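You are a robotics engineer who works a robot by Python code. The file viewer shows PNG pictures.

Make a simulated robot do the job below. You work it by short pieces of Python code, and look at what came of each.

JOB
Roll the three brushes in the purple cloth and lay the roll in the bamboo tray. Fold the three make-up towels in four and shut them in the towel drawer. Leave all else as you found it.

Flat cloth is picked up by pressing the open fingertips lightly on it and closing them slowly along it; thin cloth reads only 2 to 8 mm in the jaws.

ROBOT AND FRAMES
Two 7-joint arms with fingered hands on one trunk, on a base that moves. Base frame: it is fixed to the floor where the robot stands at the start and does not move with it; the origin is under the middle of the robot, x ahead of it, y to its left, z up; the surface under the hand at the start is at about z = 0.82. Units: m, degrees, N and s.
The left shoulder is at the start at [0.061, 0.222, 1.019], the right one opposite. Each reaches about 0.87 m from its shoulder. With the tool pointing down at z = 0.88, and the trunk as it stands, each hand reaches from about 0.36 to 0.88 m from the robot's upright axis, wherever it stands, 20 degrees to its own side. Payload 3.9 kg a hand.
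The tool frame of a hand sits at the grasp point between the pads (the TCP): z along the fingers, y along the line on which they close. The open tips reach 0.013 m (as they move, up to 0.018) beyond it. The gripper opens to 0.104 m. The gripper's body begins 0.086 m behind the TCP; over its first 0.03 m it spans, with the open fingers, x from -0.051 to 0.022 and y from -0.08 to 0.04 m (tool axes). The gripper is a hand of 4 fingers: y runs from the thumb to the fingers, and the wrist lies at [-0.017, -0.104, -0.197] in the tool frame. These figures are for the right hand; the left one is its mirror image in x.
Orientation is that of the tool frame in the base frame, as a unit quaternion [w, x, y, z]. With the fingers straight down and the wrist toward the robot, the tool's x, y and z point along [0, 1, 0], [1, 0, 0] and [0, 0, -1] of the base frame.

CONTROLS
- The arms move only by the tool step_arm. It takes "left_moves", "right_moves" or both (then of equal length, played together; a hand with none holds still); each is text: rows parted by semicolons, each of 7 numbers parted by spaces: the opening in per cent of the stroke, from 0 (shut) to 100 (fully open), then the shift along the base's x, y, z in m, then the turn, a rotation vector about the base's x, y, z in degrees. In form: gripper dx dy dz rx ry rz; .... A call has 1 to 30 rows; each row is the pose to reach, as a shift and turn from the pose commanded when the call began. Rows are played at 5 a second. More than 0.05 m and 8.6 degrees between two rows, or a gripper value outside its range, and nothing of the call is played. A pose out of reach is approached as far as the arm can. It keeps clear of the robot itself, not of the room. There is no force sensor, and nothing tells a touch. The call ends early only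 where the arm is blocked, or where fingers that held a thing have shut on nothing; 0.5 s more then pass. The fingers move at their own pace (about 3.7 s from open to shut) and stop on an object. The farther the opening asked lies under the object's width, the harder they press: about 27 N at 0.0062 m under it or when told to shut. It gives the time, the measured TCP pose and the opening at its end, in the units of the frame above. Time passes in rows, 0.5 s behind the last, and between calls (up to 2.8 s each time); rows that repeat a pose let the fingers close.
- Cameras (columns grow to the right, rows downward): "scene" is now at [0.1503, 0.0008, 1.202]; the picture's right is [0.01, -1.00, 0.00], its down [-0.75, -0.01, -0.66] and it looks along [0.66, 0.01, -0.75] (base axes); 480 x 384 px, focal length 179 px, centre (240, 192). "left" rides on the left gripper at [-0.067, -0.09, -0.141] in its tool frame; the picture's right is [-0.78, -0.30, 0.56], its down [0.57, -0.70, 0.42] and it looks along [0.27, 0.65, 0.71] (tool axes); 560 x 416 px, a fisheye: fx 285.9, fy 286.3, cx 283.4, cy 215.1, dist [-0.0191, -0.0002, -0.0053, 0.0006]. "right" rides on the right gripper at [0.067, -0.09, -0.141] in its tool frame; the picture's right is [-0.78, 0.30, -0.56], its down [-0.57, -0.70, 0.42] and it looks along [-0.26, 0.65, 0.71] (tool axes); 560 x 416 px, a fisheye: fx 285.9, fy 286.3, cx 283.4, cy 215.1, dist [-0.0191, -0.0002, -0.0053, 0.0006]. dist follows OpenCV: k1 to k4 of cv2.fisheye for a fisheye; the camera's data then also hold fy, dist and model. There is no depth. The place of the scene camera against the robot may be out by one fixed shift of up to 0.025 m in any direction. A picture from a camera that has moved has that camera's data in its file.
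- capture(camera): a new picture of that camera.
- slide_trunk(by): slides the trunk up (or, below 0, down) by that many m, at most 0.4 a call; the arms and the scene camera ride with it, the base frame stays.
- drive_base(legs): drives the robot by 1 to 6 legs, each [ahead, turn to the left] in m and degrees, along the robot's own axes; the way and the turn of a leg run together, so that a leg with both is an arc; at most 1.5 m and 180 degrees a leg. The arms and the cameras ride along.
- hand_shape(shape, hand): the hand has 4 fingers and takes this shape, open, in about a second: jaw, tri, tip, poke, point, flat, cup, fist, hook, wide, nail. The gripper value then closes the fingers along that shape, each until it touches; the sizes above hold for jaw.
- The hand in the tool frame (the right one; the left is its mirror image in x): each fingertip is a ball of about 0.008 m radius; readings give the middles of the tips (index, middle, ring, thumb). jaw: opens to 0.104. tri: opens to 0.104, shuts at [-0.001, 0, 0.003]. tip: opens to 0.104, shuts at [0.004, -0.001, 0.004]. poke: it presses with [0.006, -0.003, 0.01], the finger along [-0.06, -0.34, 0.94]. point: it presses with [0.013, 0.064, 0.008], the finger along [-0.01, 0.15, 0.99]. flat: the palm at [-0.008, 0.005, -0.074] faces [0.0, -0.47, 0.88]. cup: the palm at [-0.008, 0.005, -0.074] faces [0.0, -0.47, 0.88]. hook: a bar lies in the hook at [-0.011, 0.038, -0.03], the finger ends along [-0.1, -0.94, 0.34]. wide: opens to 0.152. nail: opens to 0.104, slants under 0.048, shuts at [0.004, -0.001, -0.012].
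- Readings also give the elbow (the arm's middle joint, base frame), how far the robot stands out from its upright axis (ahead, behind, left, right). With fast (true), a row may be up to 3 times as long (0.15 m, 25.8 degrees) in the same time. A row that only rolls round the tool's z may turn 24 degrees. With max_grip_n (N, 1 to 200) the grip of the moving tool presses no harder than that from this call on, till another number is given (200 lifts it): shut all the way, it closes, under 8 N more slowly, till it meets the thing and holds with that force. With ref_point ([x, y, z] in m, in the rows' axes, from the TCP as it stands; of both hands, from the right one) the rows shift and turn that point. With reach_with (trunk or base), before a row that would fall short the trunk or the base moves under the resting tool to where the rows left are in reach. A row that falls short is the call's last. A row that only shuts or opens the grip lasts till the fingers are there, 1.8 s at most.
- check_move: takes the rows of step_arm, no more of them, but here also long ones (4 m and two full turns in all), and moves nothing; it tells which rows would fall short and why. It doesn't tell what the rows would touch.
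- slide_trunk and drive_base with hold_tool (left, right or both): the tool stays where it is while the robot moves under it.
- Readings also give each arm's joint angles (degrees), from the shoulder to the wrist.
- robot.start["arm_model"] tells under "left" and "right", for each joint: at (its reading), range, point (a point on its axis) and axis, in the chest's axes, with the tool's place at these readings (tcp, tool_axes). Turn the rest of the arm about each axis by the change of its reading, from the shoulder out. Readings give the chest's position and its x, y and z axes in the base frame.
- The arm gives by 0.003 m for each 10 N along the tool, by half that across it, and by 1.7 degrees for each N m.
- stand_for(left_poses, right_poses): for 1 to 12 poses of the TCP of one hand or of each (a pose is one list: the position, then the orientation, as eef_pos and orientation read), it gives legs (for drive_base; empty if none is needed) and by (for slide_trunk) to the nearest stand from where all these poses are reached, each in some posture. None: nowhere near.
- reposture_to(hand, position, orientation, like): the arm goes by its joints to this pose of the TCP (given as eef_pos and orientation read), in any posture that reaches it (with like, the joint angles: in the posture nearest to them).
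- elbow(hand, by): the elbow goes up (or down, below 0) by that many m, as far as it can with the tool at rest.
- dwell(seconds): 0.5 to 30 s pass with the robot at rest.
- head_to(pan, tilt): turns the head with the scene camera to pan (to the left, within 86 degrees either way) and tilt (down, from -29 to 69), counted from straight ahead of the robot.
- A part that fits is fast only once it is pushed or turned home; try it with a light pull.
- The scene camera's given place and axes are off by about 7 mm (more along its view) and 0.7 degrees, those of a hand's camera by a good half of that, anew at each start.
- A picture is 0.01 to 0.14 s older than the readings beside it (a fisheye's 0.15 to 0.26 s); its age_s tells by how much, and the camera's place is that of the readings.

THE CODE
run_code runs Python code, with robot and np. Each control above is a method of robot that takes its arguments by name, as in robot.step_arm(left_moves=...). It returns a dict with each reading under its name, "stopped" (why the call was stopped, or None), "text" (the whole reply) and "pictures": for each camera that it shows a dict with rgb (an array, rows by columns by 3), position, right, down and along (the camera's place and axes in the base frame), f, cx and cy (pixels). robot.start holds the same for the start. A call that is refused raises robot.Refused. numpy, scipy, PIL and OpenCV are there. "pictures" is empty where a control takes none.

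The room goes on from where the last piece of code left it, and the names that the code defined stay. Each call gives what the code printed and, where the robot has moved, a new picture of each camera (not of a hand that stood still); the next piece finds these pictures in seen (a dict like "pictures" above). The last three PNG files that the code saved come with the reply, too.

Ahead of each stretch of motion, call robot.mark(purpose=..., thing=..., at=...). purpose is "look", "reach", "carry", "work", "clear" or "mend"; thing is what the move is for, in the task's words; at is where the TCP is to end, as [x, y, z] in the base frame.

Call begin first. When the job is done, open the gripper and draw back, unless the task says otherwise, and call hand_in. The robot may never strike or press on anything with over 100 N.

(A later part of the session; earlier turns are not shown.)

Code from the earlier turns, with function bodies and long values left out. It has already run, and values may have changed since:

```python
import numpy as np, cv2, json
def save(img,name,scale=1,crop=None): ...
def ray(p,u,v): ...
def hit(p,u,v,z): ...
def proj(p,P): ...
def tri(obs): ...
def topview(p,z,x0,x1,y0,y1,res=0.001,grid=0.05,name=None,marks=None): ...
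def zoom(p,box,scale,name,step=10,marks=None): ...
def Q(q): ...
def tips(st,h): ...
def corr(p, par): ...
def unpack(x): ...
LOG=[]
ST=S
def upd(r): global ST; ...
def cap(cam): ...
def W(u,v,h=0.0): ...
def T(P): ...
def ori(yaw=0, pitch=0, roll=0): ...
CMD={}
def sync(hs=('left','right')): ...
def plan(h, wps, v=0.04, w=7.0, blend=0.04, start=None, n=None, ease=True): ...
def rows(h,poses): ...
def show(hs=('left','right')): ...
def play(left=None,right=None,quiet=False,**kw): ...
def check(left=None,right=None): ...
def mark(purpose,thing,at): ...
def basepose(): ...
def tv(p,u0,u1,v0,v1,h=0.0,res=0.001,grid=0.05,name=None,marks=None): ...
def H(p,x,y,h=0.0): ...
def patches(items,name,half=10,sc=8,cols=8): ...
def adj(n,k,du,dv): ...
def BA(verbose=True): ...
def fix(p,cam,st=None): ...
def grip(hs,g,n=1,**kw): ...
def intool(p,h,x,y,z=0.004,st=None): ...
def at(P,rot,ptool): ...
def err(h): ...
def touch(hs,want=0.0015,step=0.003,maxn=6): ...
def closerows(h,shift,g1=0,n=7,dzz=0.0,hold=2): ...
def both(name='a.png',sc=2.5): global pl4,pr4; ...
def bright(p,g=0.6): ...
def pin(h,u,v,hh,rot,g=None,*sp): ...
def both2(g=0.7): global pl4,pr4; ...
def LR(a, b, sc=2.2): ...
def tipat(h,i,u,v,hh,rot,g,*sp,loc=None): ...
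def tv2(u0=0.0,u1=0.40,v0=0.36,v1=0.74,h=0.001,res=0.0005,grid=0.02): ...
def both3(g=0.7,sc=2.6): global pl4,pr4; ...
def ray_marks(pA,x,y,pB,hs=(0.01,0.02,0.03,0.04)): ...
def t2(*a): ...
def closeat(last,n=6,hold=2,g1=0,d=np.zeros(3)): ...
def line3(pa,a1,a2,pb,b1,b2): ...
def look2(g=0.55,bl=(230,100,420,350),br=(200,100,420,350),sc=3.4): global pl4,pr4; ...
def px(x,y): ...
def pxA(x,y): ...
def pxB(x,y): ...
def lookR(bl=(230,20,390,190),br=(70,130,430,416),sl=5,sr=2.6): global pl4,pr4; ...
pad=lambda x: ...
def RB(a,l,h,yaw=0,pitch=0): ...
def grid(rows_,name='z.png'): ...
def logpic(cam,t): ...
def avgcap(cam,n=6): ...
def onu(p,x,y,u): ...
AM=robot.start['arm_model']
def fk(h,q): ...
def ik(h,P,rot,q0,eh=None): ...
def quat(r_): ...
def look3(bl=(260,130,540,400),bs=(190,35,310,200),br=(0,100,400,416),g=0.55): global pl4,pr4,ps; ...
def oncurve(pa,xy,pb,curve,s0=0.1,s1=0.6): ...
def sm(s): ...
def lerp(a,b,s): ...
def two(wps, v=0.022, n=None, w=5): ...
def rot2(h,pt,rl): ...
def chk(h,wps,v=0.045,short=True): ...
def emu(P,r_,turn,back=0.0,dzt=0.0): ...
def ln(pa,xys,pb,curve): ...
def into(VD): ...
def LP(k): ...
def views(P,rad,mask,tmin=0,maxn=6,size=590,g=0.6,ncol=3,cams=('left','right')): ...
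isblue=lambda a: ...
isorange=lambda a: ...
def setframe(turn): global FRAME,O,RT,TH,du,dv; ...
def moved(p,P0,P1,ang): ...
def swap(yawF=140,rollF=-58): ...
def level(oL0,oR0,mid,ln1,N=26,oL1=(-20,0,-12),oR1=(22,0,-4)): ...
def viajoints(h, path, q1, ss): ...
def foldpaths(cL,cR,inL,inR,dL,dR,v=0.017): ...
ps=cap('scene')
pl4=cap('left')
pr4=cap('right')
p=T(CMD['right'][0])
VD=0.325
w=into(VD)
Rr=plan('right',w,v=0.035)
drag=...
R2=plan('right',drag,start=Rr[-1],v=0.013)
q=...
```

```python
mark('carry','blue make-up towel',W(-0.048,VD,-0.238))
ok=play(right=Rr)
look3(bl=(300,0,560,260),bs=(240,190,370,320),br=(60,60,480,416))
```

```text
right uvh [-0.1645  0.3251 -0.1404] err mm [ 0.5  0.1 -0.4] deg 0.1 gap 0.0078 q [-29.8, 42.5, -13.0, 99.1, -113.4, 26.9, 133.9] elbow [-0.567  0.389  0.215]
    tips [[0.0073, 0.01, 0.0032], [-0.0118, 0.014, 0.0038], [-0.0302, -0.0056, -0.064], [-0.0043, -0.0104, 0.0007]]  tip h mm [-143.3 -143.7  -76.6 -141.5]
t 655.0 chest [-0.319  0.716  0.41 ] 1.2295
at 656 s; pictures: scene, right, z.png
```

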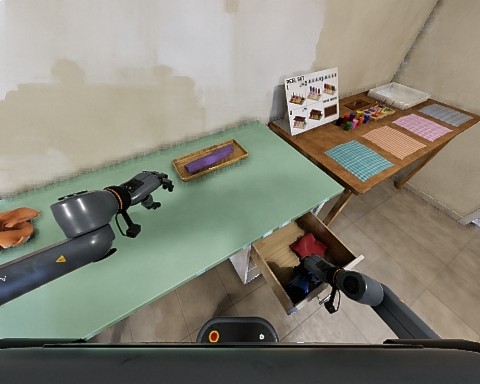

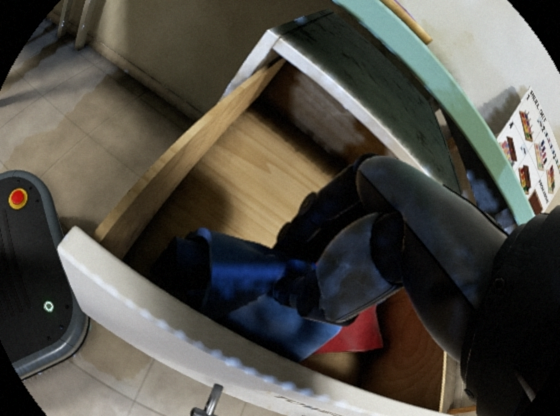

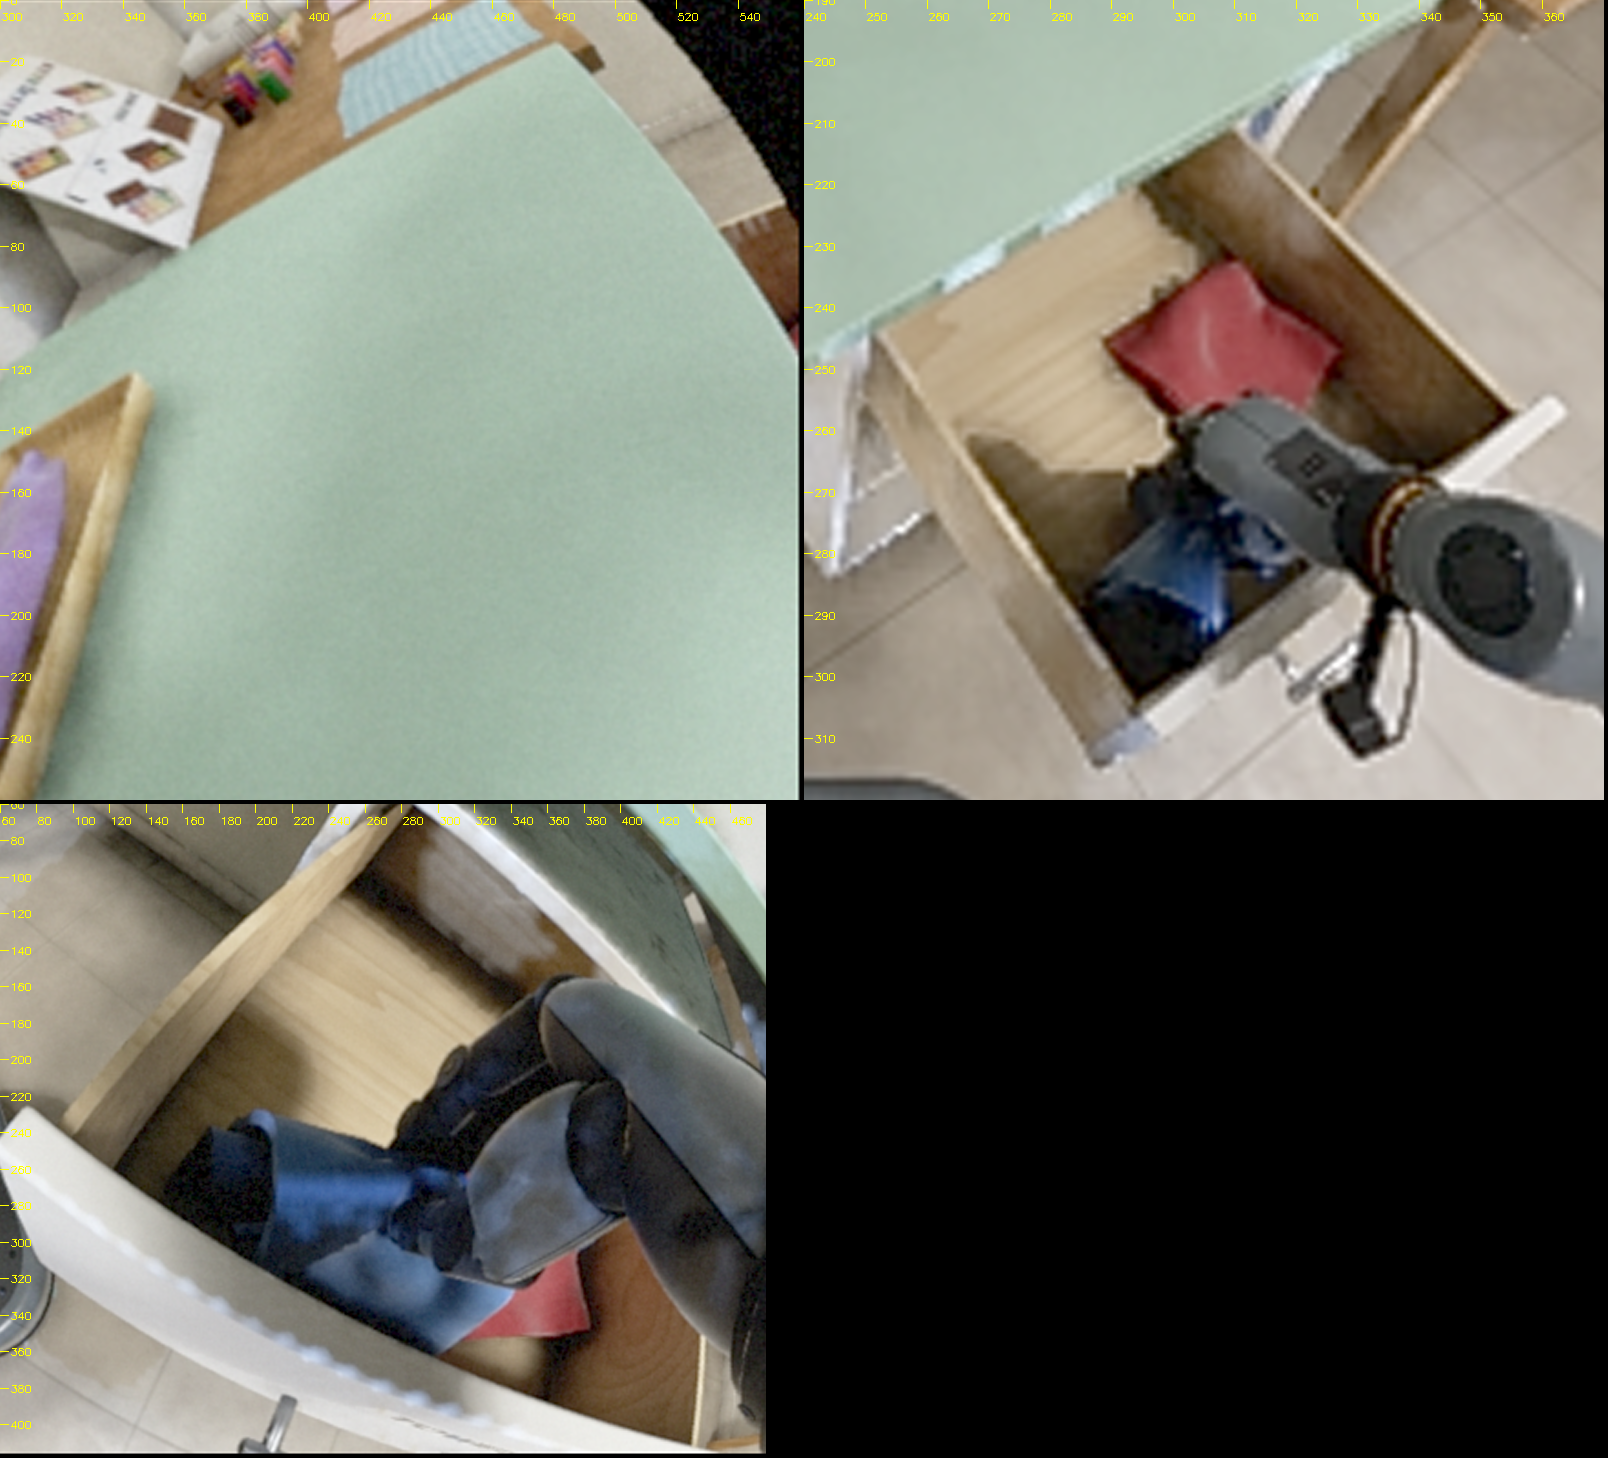

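```python
a=avgcap('right',8); b=avgcap('scene',8)
i1=zoom(bright(a,0.4),(130,200,380,380),5,None,10); i2=zoom(bright(b,0.4),(275,255,330,315),15,None,5)
grid([[i1,i2]],'z.png')
```

```text
at 656 s; pictures: none, as the robot has not moved
```

View z.png

```text
The path z.png is not an absolute path, it should start with `/`. Maybe you meant /z.png?
```

```python
print(i1.shape,i2.shape)
grid([[i1,i2]],'z2.png')
```

```text
(900, 1250, 3) (900, 825, 3)
at 656 s; pictures: none, as the robot has not moved
```

```python
i1=zoom(bright(a,0.4),(130,200,380,380),4.4,None,10); i2=zoom(bright(b,0.4),(275,255,330,315),13,None,5)
grid([[i1,i2]],'z.png')
```

```text
at 656 s; pictures: z.png
```

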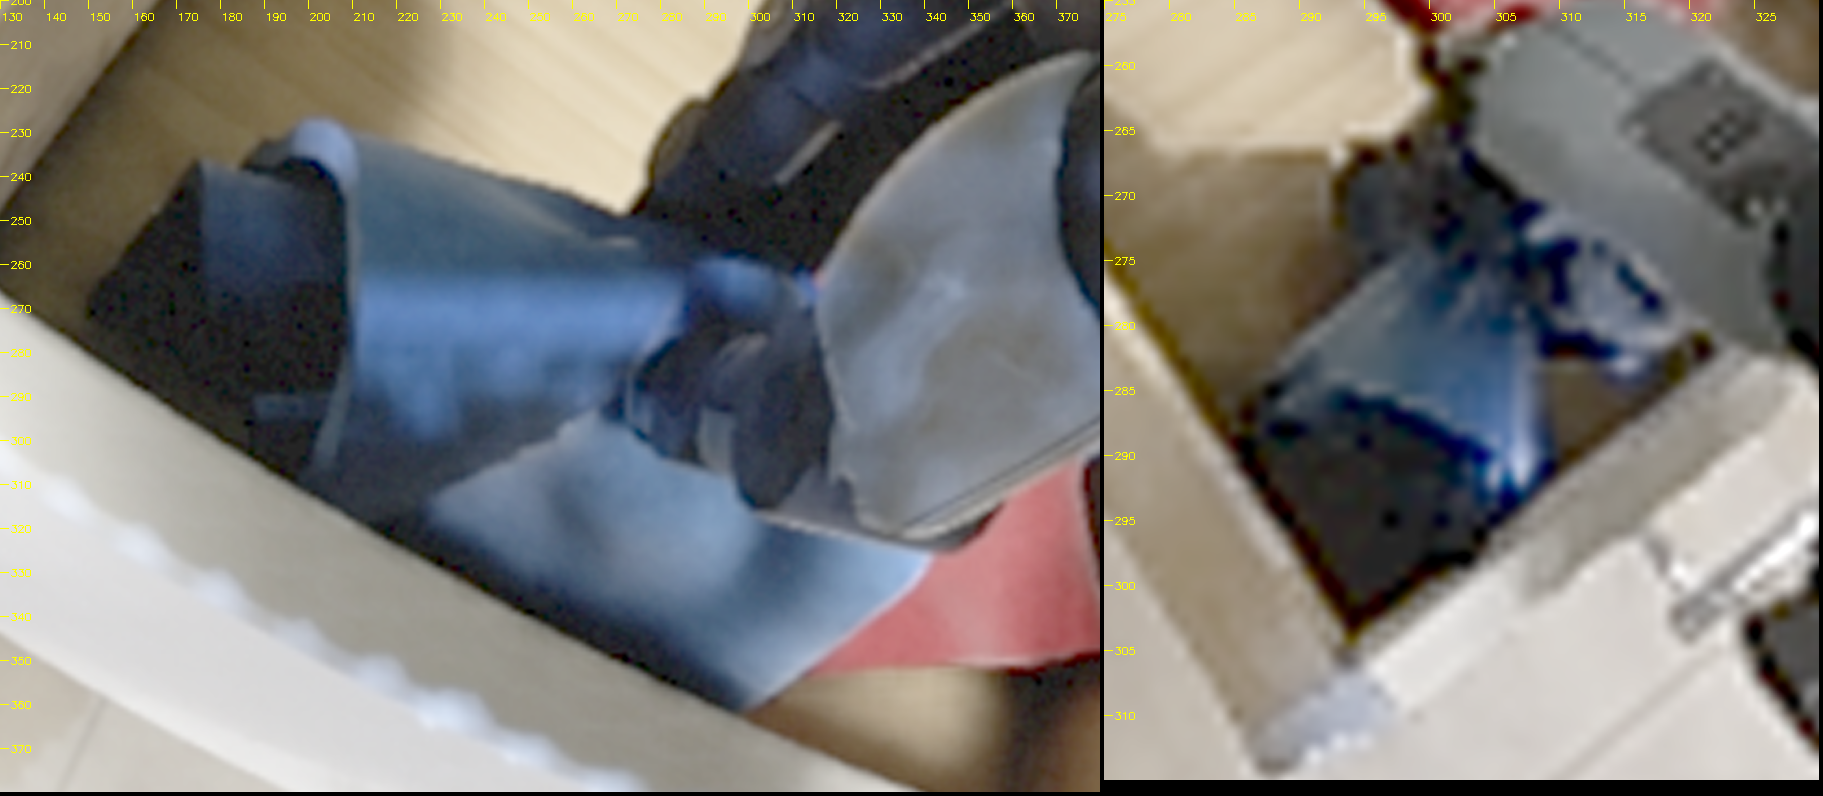

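```python
print('band end',t2((a,211,272),(b,306.5,292)))
print('finger shoulder',t2((a,203,229),(b,287.5,286)),t2((a,203,229),(b,293,286)))
curve=[(286,288),(290,286),(294,286),(299,288),(303,291),(306,294)]
for xy in [(187,237),(197,232),(204,229),(209,240),(210,260),(211,280),(205,305)]:
    print(xy,oncurve(a,xy,b,curve,0.1,0.4))
for xy in [(177,237),(150,270),(345,320),(300,360)]:
    print(xy,[T(np.array(a['position'])+ray(a,*xy)*s).round(3) for s in (0.2,0.24,0.28)])
print(T(a['position']))
```

```text
band end (array([-0.2125,  0.3793, -0.1033]), array([[-14.5,  -1.8],
       [  0.9,  -1.5]]))
finger shoulder (array([-0.1584,  0.3929, -0.1736]), array([[-20. ,  -2.5],
       [  1.9,  -3.3]])) (array([-0.1721,  0.3895, -0.1471]), array([[-13.8,  -1.3],
       [  1.1,  -2.1]]))
(187, 237) (array([-0.1911,  0.3886, -0.1239]), np.float64(0.8083995301763686))
(197, 232) (array([-0.1896,  0.3861, -0.1171]), np.float64(2.234388501753628))
(204, 229) (array([-0.1887,  0.3844, -0.1129]), np.float64(3.1843326844602715))
(209, 240) (array([-0.1882,  0.3791, -0.1191]), np.float64(3.9591664215001767))
(210, 260) (array([-0.1874,  0.371 , -0.1372]), np.float64(4.291584503625008))
(211, 280) (array([-0.1866,  0.3609, -0.1598]), np.float64(4.650149157512222))
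(205, 305) (array([-0.1862,  0.3468, -0.2061]), np.float64(3.7447801571709776))
(177, 237) [array([-0.165,  0.392, -0.178]), array([-0.146,  0.392, -0.214]), array([-0.128,  0.392, -0.249])]
(150, 270) [array([-0.192,  0.396, -0.19 ]), array([-0.179,  0.396, -0.228]), array([-0.166,  0.397, -0.266])]
(345, 320) [array([-0.174,  0.272, -0.136]), array([-0.157,  0.248, -0.163]), array([-0.14 ,  0.223, -0.189])]
(300, 360) [array([-0.206,  0.283, -0.16 ]), array([-0.195,  0.261, -0.191]), array([-0.184,  0.239, -0.223])]
[-0.2595  0.3933 -0.0018]
at 656 s; pictures: none, as the robot has not moved
```

```python
drag=[(W(-0.158,VD,-0.16),ori(0,2,0),0),(W(-0.10,VD,-0.184),ori(0,-2,0),0),(W(-0.068,VD,-0.212),ori(0,-6,0),0),(W(-0.048,VD,-0.238),ori(0,-10,0),0)]
R2=plan('right',drag,v=0.013)
ok=play(right=R2)
a=avgcap('right',5); b=avgcap('scene',5)
i1=zoom(bright(a,0.45),(60,150,400,416),3.2,None,20); i2=zoom(bright(b,0.45),(255,235,330,315),10,None,5)
grid([[i1,i2]],'z.png')
```

```text
right uvh [-0.0472  0.3256 -0.2376] err mm [0.8 0.6 0.4] deg 0.2 gap 0.0071 q [-0.6, 24.4, -19.1, 68.4, -137.5, 38.0, 146.8] elbow [-0.408  0.38   0.142]
    tips [[0.0082, 0.0091, 0.0033], [-0.0111, 0.0134, 0.0038], [-0.0302, -0.0056, -0.064], [-0.0045, -0.0101, 0.0018]]  tip h mm [-242.4 -243.7 -173.6 -237.6]
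t 658.9 chest [-0.319  0.716  0.41 ] 1.2288
at 659 s; pictures: scene, right, z.png
```

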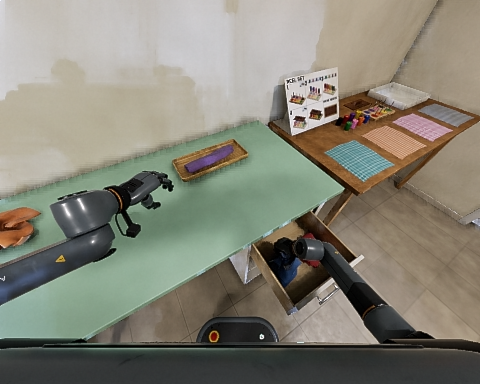

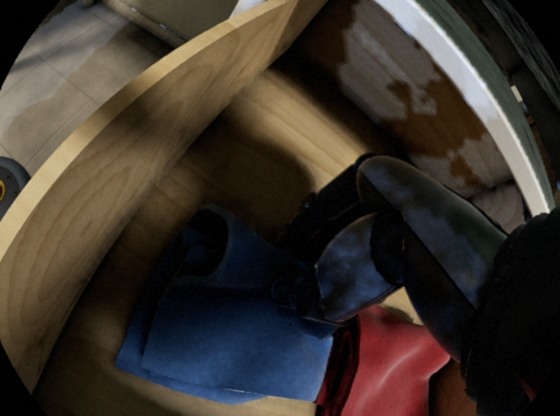

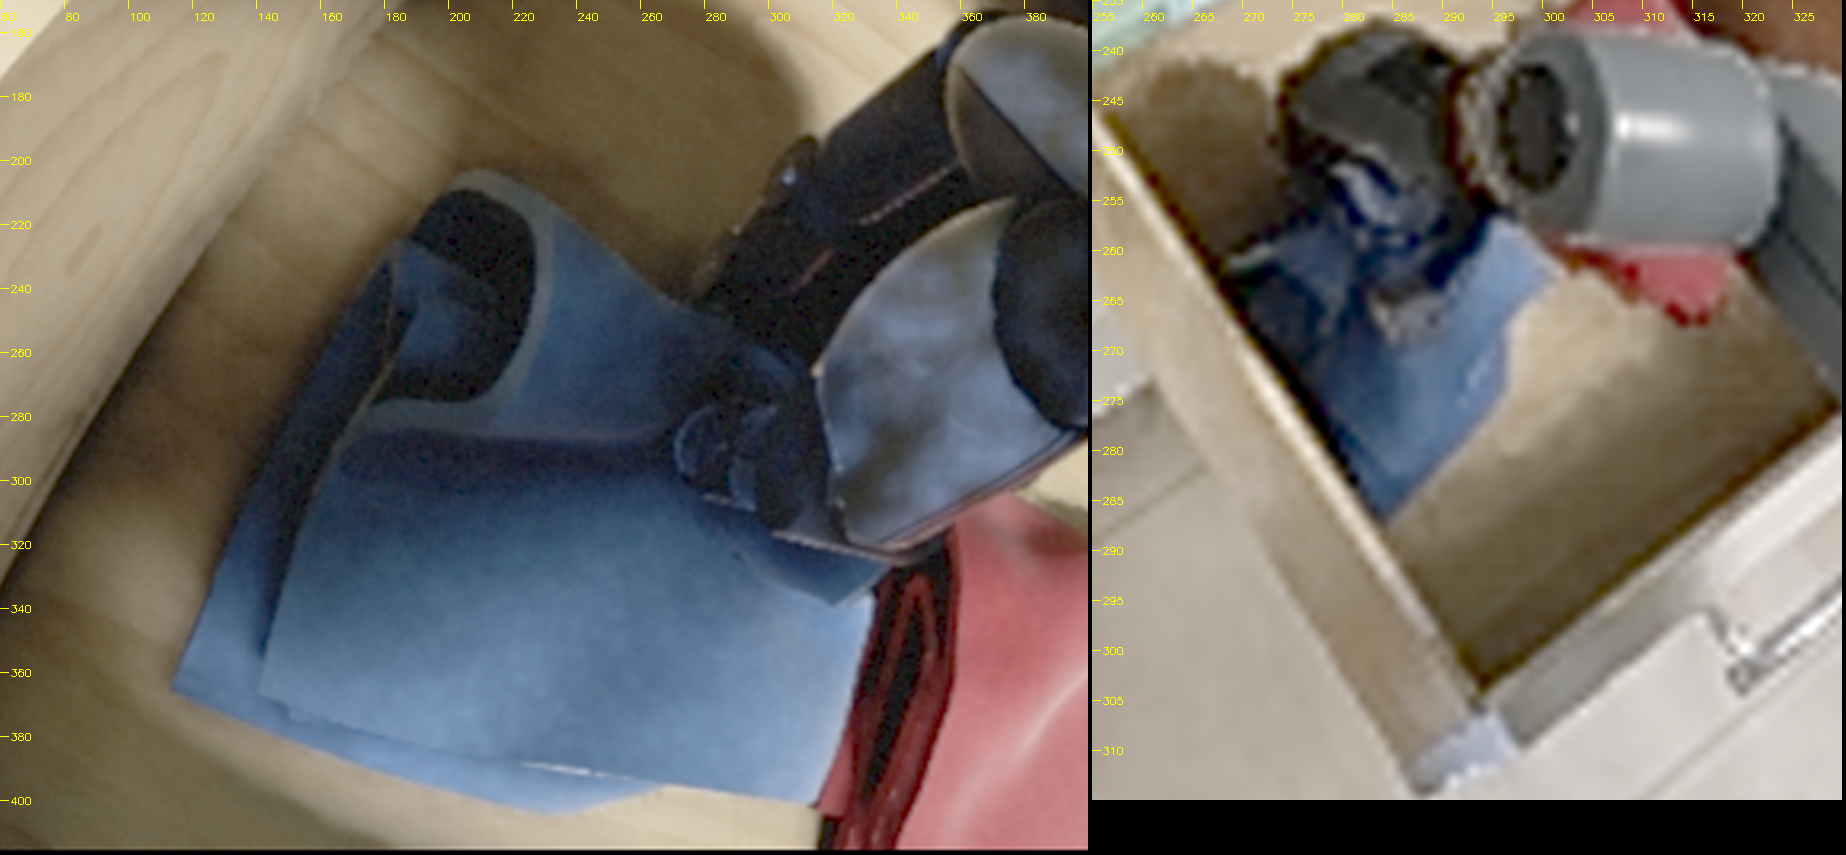

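```python
for n,xy,h in [('bottom free',(114,365),-0.262),('top free',(141,365),-0.25),('2nd free',(150,374),-0.254),('bottom fold?',(233,404),-0.262),('top fold',(315,401),-0.245),('top fold2',(333,340),-0.24),('arch',(210,204),-0.24),('in arch',(185,226),-0.25)]:
    print(n,H(a,*xy,h).round(3))
im=tv(bright(a,0.45),-0.22,0.04,0.18,0.44,h=-0.255,res=0.0003,grid=0.02,name='z.png')
```

```text
bottom free [-0.151  0.387 -0.262]
top free [-0.14   0.374 -0.25 ]
2nd free [-0.143  0.367 -0.254]
bottom fold? [-0.139  0.308 -0.262]
top fold [-0.115  0.26  -0.245]
top fold2 [-0.07  0.27 -0.24]
arch [-0.037  0.388 -0.24 ]
in arch [-0.054  0.393 -0.25 ]
at 659 s; pictures: z.png
```

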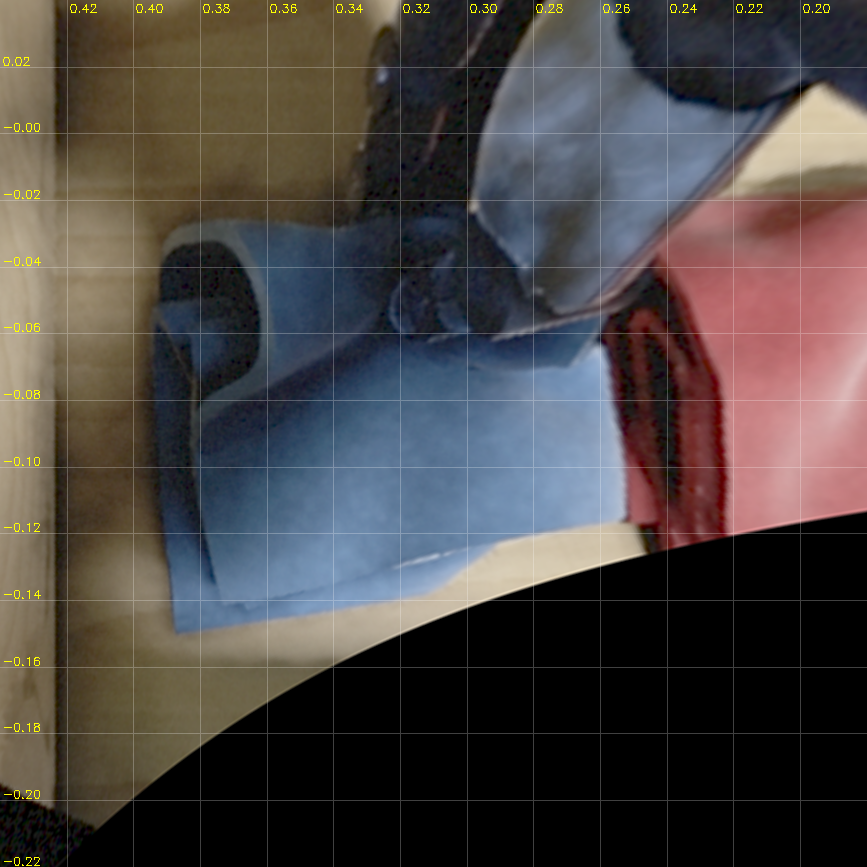

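```python
w=[(W(-0.022,0.331,-0.222),ori(0,5,0),0),(W(0.014,0.336,-0.218),ori(0,20,0),0)]
R2=plan('right',w,v=0.008,w=3.5); print(len(R2)); check(right=R2)
mark('carry','blue make-up towel',W(0.014,0.336,-0.218))
ok=play(right=R2)
a=avgcap('right',5); b=avgcap('scene',5)
i1=zoom(bright(a,0.45),(60,150,400,416),3.2,None,20); i2=zoom(bright(b,0.45),(250,225,325,305),10,None,5)
grid([[i1,i2]],'z.png')
```

```text
11
check: every row is in reach
right fingertips at the last pose, as now bent (base frame): [[0.464, 0.16, 0.601], [0.464, 0.141, 0.602], [0.422, 0.129, 0.66], [0.443, 0.151, 0.596]]
right uvh [ 0.0141  0.3374 -0.2182] err mm [ 0.1  1.4 -0.2] deg 0.1 gap 0.0061 q [-7.1, 8.2, -10.2, 58.7, -73.7, 22.7, 66.6] elbow [-0.399  0.461  0.122]
    tips [[0.0079, 0.0097, 0.0037], [-0.0115, 0.0148, 0.0048], [-0.0302, -0.0056, -0.064], [-0.004, -0.008, 0.0017]]  tip h mm [-218.3 -217.7 -160.  -222.5]
t 661.9 chest [-0.319  0.716  0.41 ] 1.2287
at 662 s; pictures: scene, right, z.png
```

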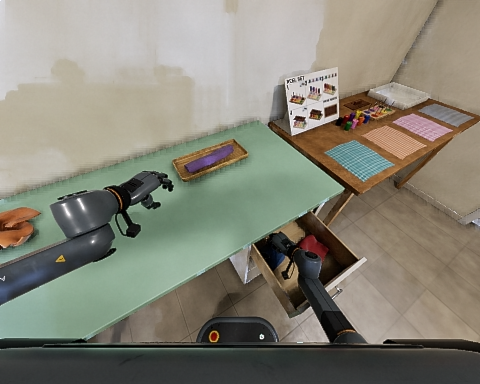

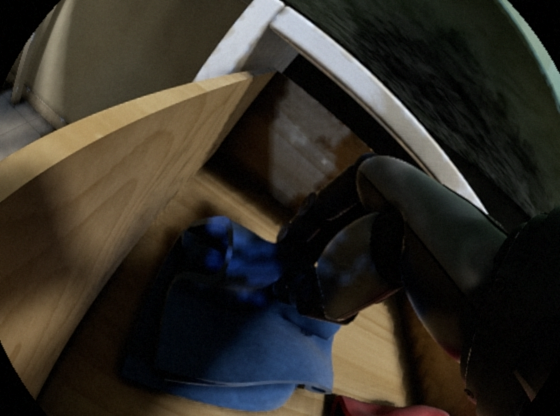

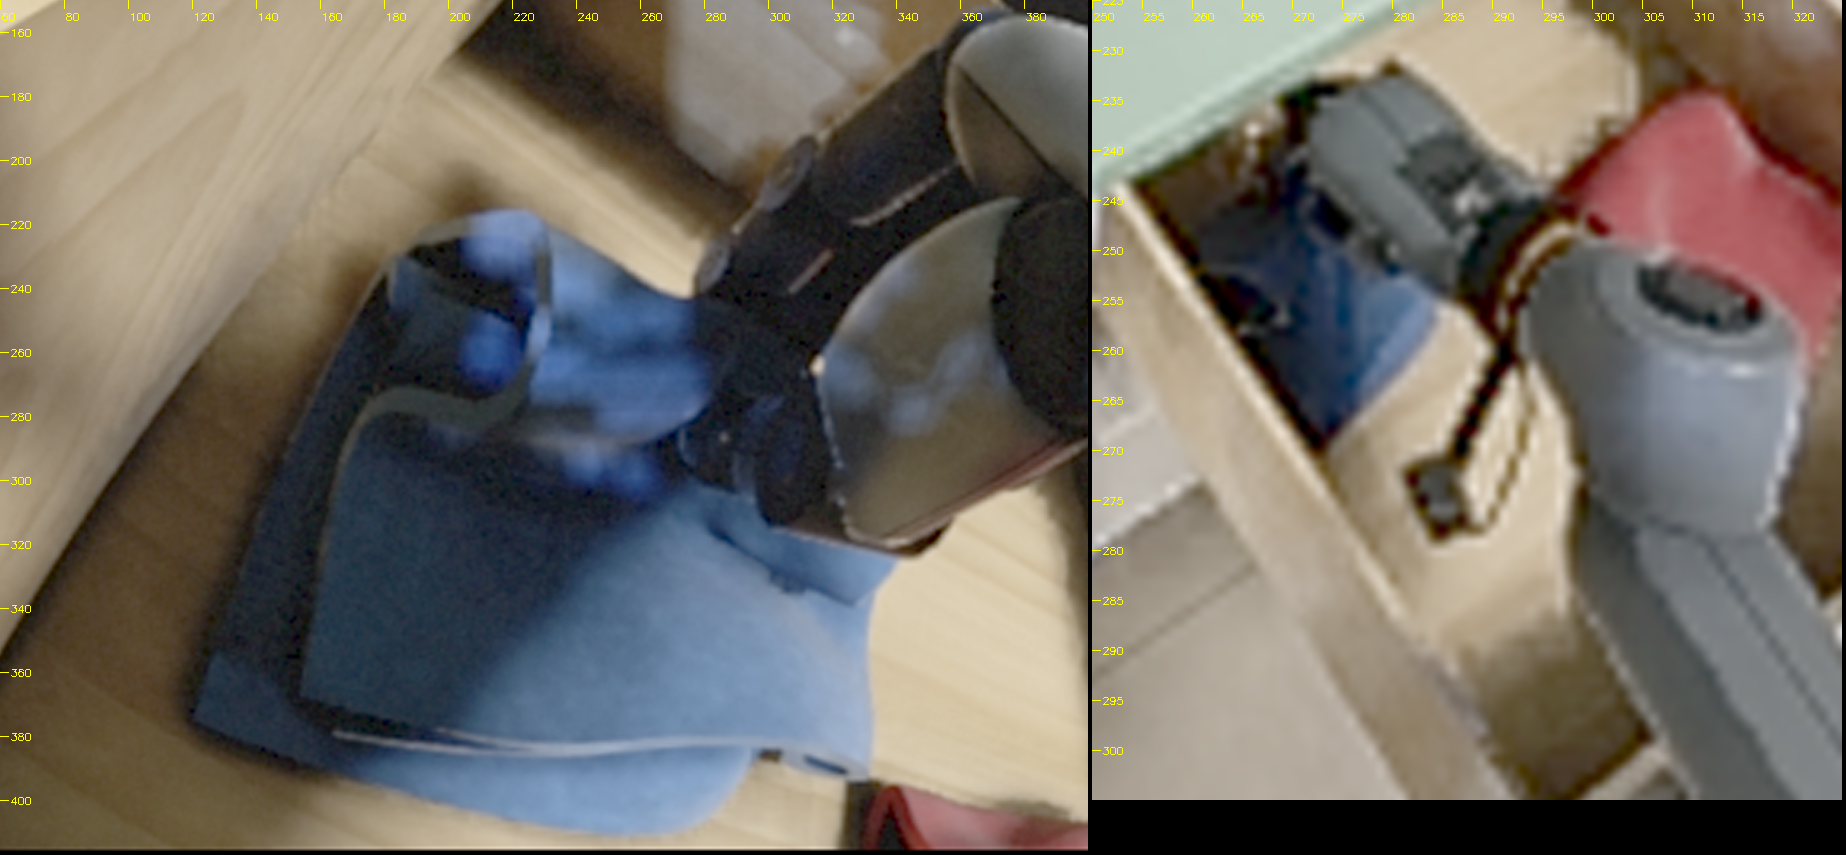

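```python
for n,xy,h in [('bottom free',(120,374),-0.262),('top free',(154,367),-0.25),('2nd free',(164,380),-0.254),('bottom fold?',(275,408),-0.26),('bottom fold?',(295,385),-0.26),('top fold',(331,392),-0.25)]:
    print(n,H(a,*xy,h).round(3))
i1=tv(bright(a,0.45),-0.16,0.10,0.2,0.46,h=-0.258,res=0.0003,grid=0.02)
old=[LP(k) for k in range(len(LOG)) if LOG[k][0]=='scene' and 658<LOG[k][2]['time_s']<661][-1]
i2=zoom(bright(old,0.6),(270,200,380,325),4.2,None,10); i3=zoom(bright(b,0.6),(270,200,380,325),4.2,None,10)
grid([[i1,i2,i3]],'z.png')
p_,r_,pts=fk('right',np.array(ST['right_joint angles'],float)); print([T(x).round(3) for x in pts])
```

```text
bottom free [-0.076  0.395 -0.262]
top free [-0.067  0.382 -0.25 ]
2nd free [-0.069  0.375 -0.254]
bottom fold? [-0.055  0.303 -0.26 ]
bottom fold? [-0.033  0.289 -0.26 ]
top fold [-0.034  0.265 -0.25 ]
[array([-0.337,  0.548,  0.41 ]), array([-0.375,  0.49 ,  0.41 ]), array([-0.39 ,  0.485,  0.325]), array([-0.398,  0.462,  0.122]), array([-0.342,  0.427,  0.03 ]), array([-0.151,  0.32 , -0.069]), array([-0.105,  0.32 , -0.099])]
at 662 s; pictures: z.png
```

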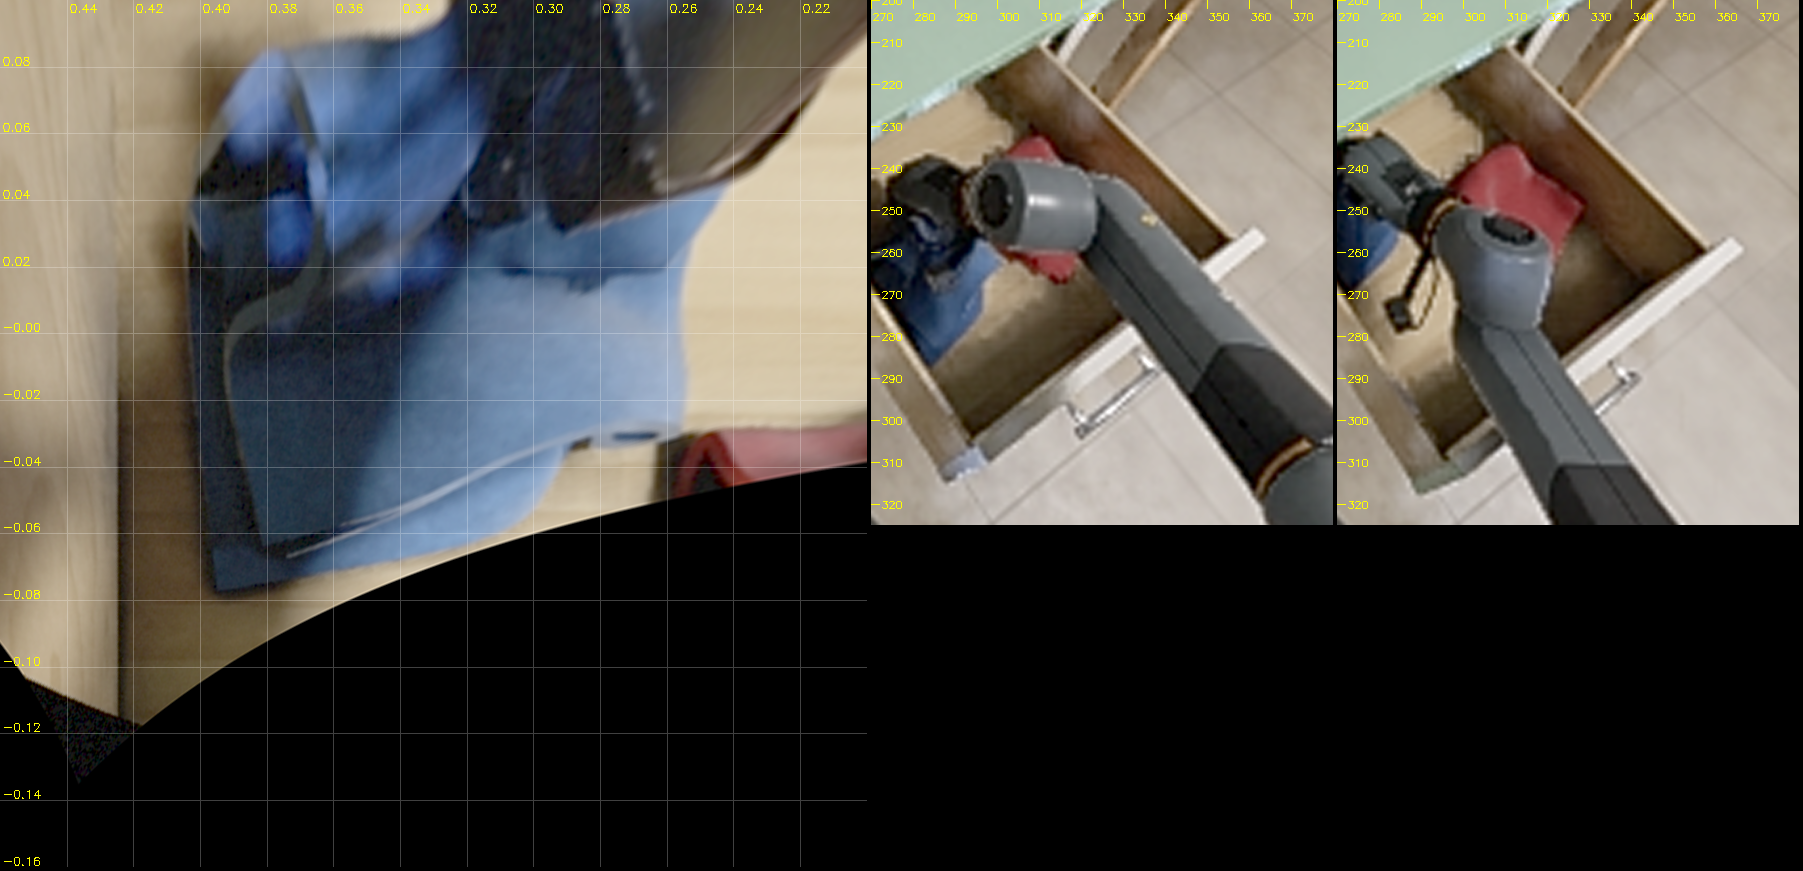

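```python
R1=plan('right',[(W(0.014,0.328,-0.235),ori(0,13,0),0)],v=0.008)
R2=plan('right',[(W(0.022,0.328,-0.234),ori(0,14,0),26)],start=R1[-1],n=4)
R3=plan('right',[(W(0.016,0.327,-0.197),ori(0,16,0),30,0.012),(W(-0.05,0.325,-0.14),ori(0,10,0),34),(W(-0.10,0.32,-0.07),ori(0,4,0),40)],start=R2[-1],v=0.025)
check(right=R1+R2+R3)
mark('carry','blue make-up towel',W(0.014,0.328,-0.235)); play(right=R1,quiet=True)
mark('clear','blue make-up towel',W(-0.10,0.32,-0.07)); play(right=R2+R3)
a=avgcap('right',5); b=avgcap('scene',5)
i1=zoom(bright(a,0.5),(120,100,460,416),2.8,None,20); i2=zoom(bright(b,0.5),(250,215,335,300),10,None,5)
grid([[i1,i2]],'z.png')
```

```text
check: every row is in reach
right fingertips at the last pose, as now bent (base frame): [[0.349, 0.163, 0.746], [0.351, 0.144, 0.745], [0.323, 0.129, 0.813], [0.329, 0.155, 0.748]]
right uvh [-0.0998  0.3201 -0.0701] err mm [ 0.2  0.1 -0.1] deg 0.3 gap 0.0414 q [-22.4, 46.9, -11.7, 108.2, -123.2, 34.9, 153.6] elbow [-0.543  0.352  0.217]
    tips [[0.0092, 0.0298, 0.0044], [-0.0111, 0.0287, 0.0039], [-0.03, -0.0069, -0.0543], [-0.0002, -0.0287, 0.0027]]  tip h mm [-72.3 -71.8 -16.4 -74.9]
t 666.7 chest [-0.319  0.716  0.41 ] 1.2291
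at 667 s; pictures: scene, right, z.png
```

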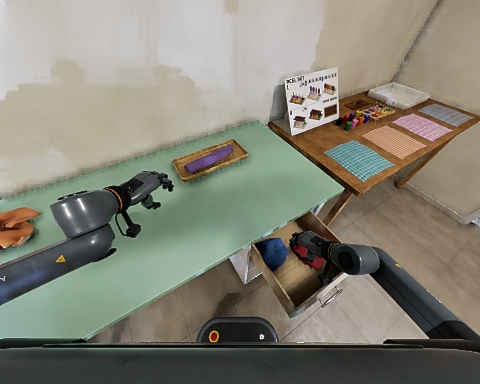

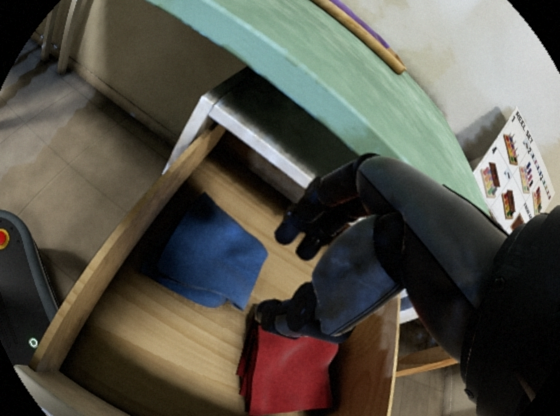

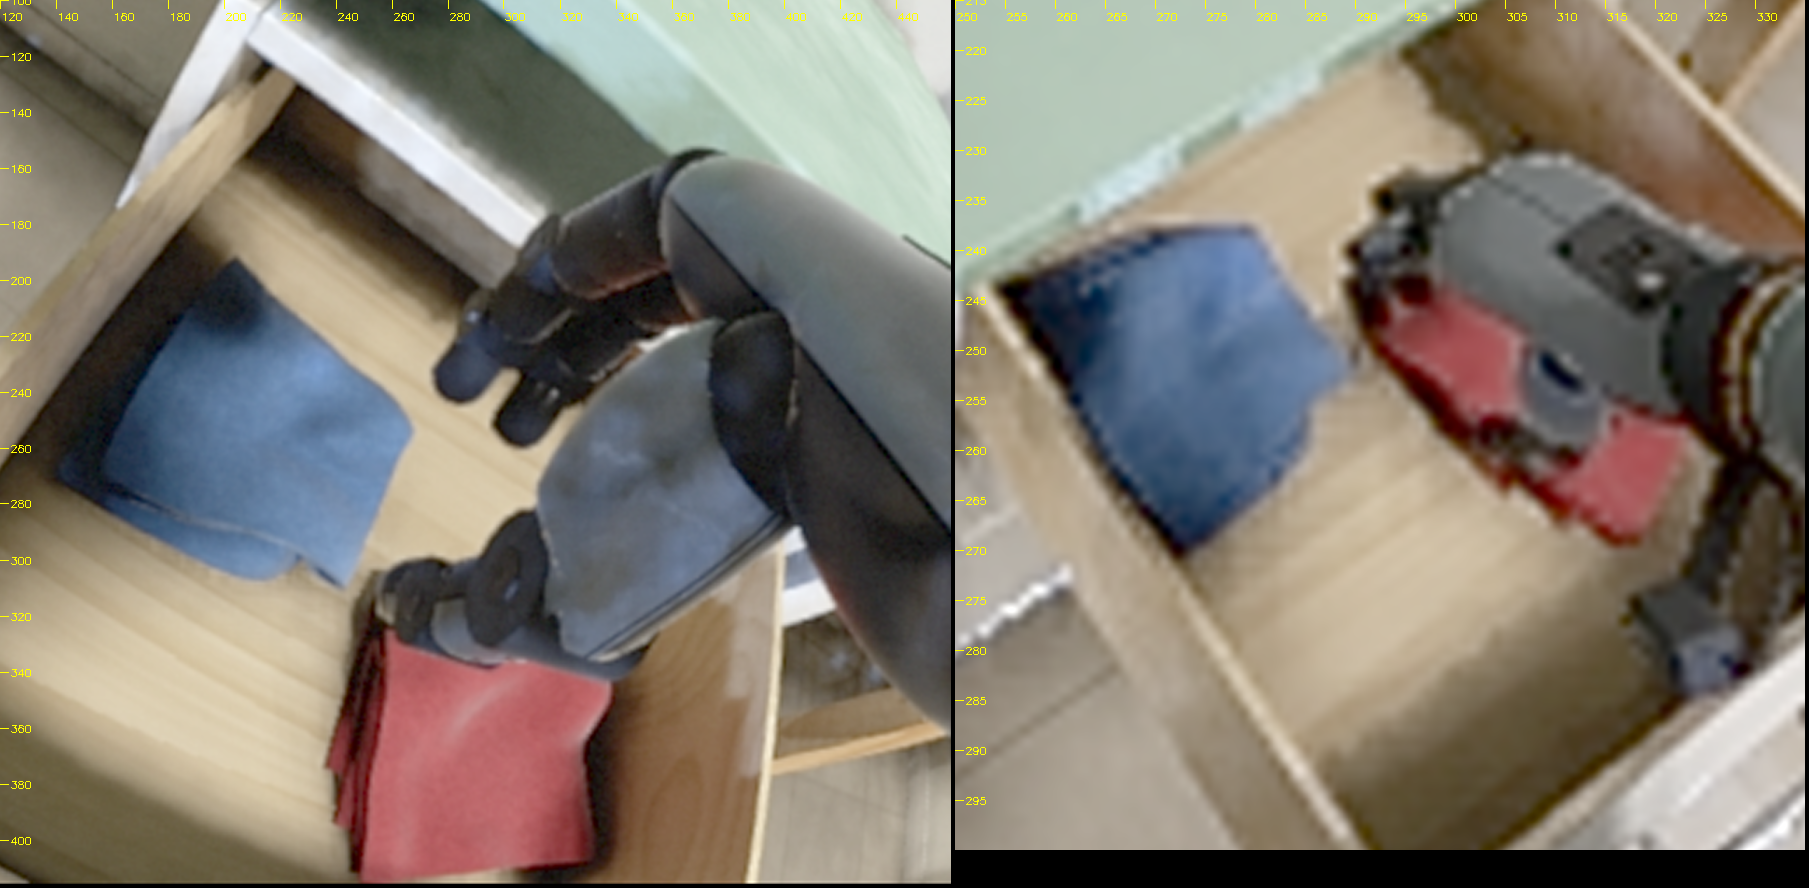

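```python
i1=tv(bright(a,0.5),-0.22,0.12,0.08,0.44,h=-0.252,res=0.00035,grid=0.02)
i2=zoom(bright(a,0.5),(225,295,345,416),7,None,10)
grid([[i1,i2]],'z.png')
```

```text
at 667 s; pictures: z.png
```

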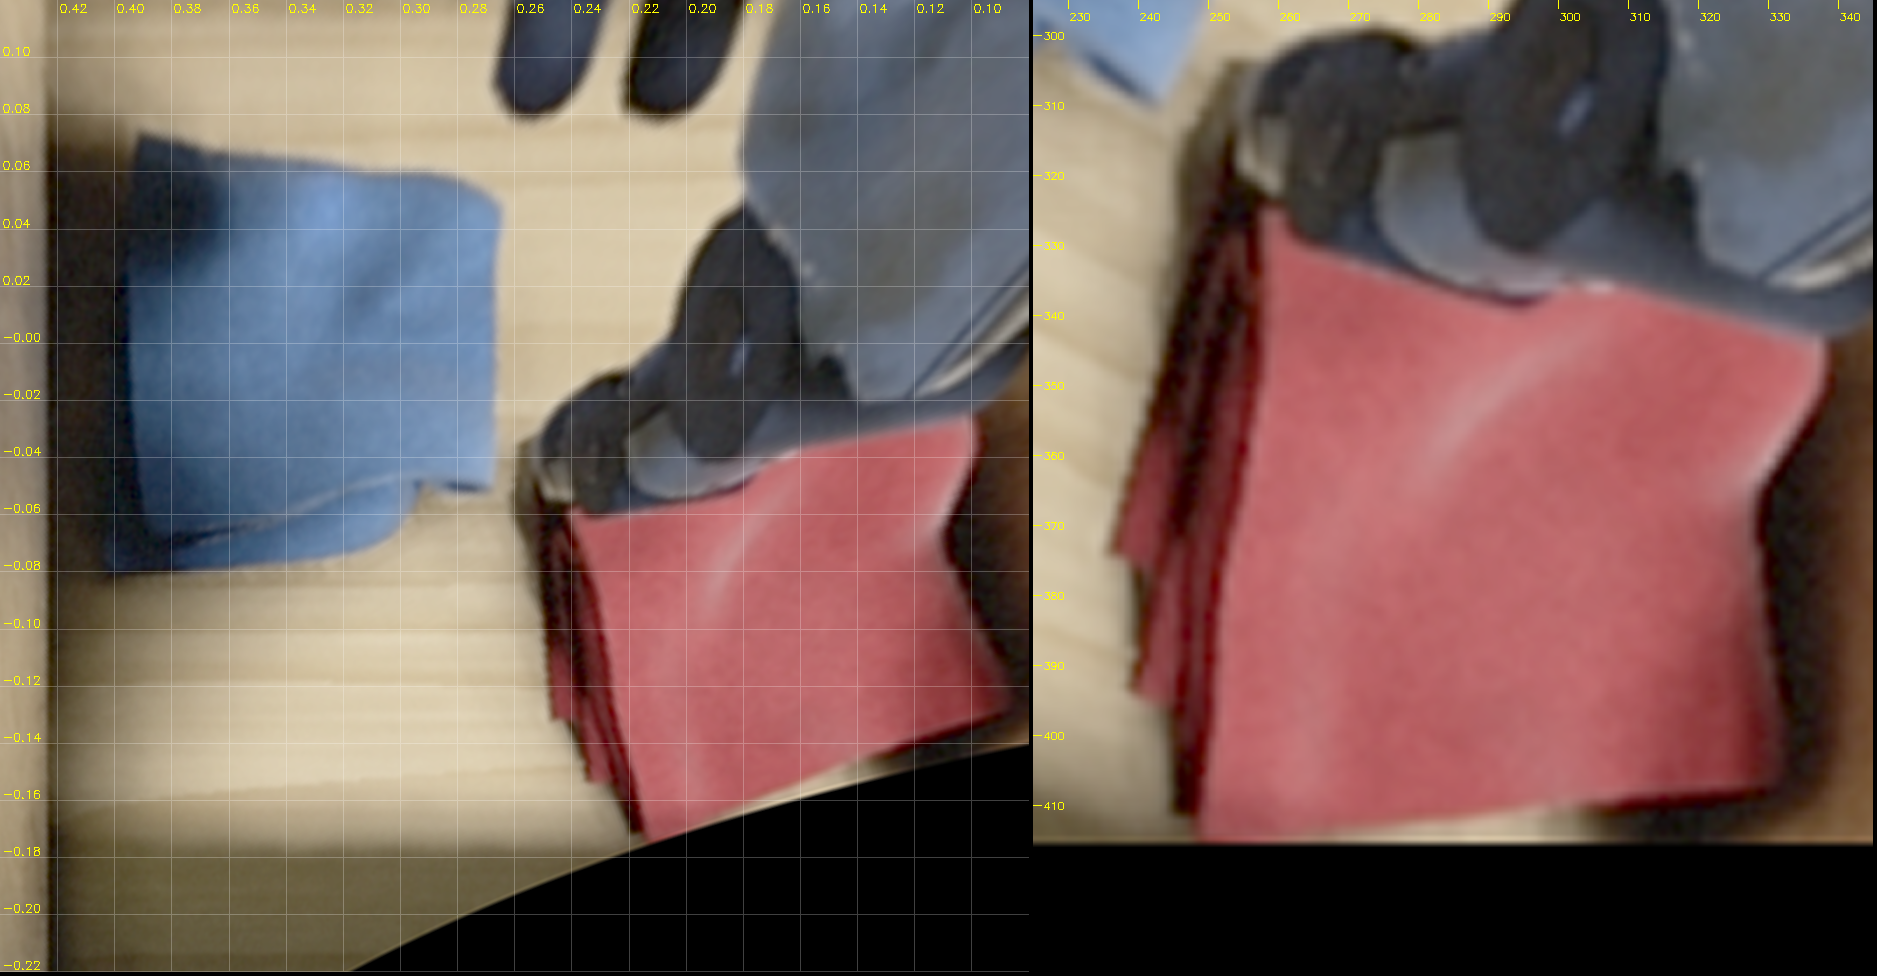

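```python
Po=W(0.45,1.19,0.02)
views(Po,0.15,isorange,tmin=0,maxn=6,size=600,g=0.7,ncol=3,cams=('left','right','scene'))
```

```text
238 left 486.8 0.642 [0.17 0.83 0.47]
247 right 493.1 0.631 [0.24 0.69 0.34]
194 left 413.9 0.566 [0.35 0.67 0.23]
227 right 471.6 0.825 [0.22 0.52 0.44]
239 right 486.8 0.723 [0.15 0.69 0.44]
186 left 411.6 0.563 [0.04 0.88 0.26]
at 667 s; pictures: z.png
```

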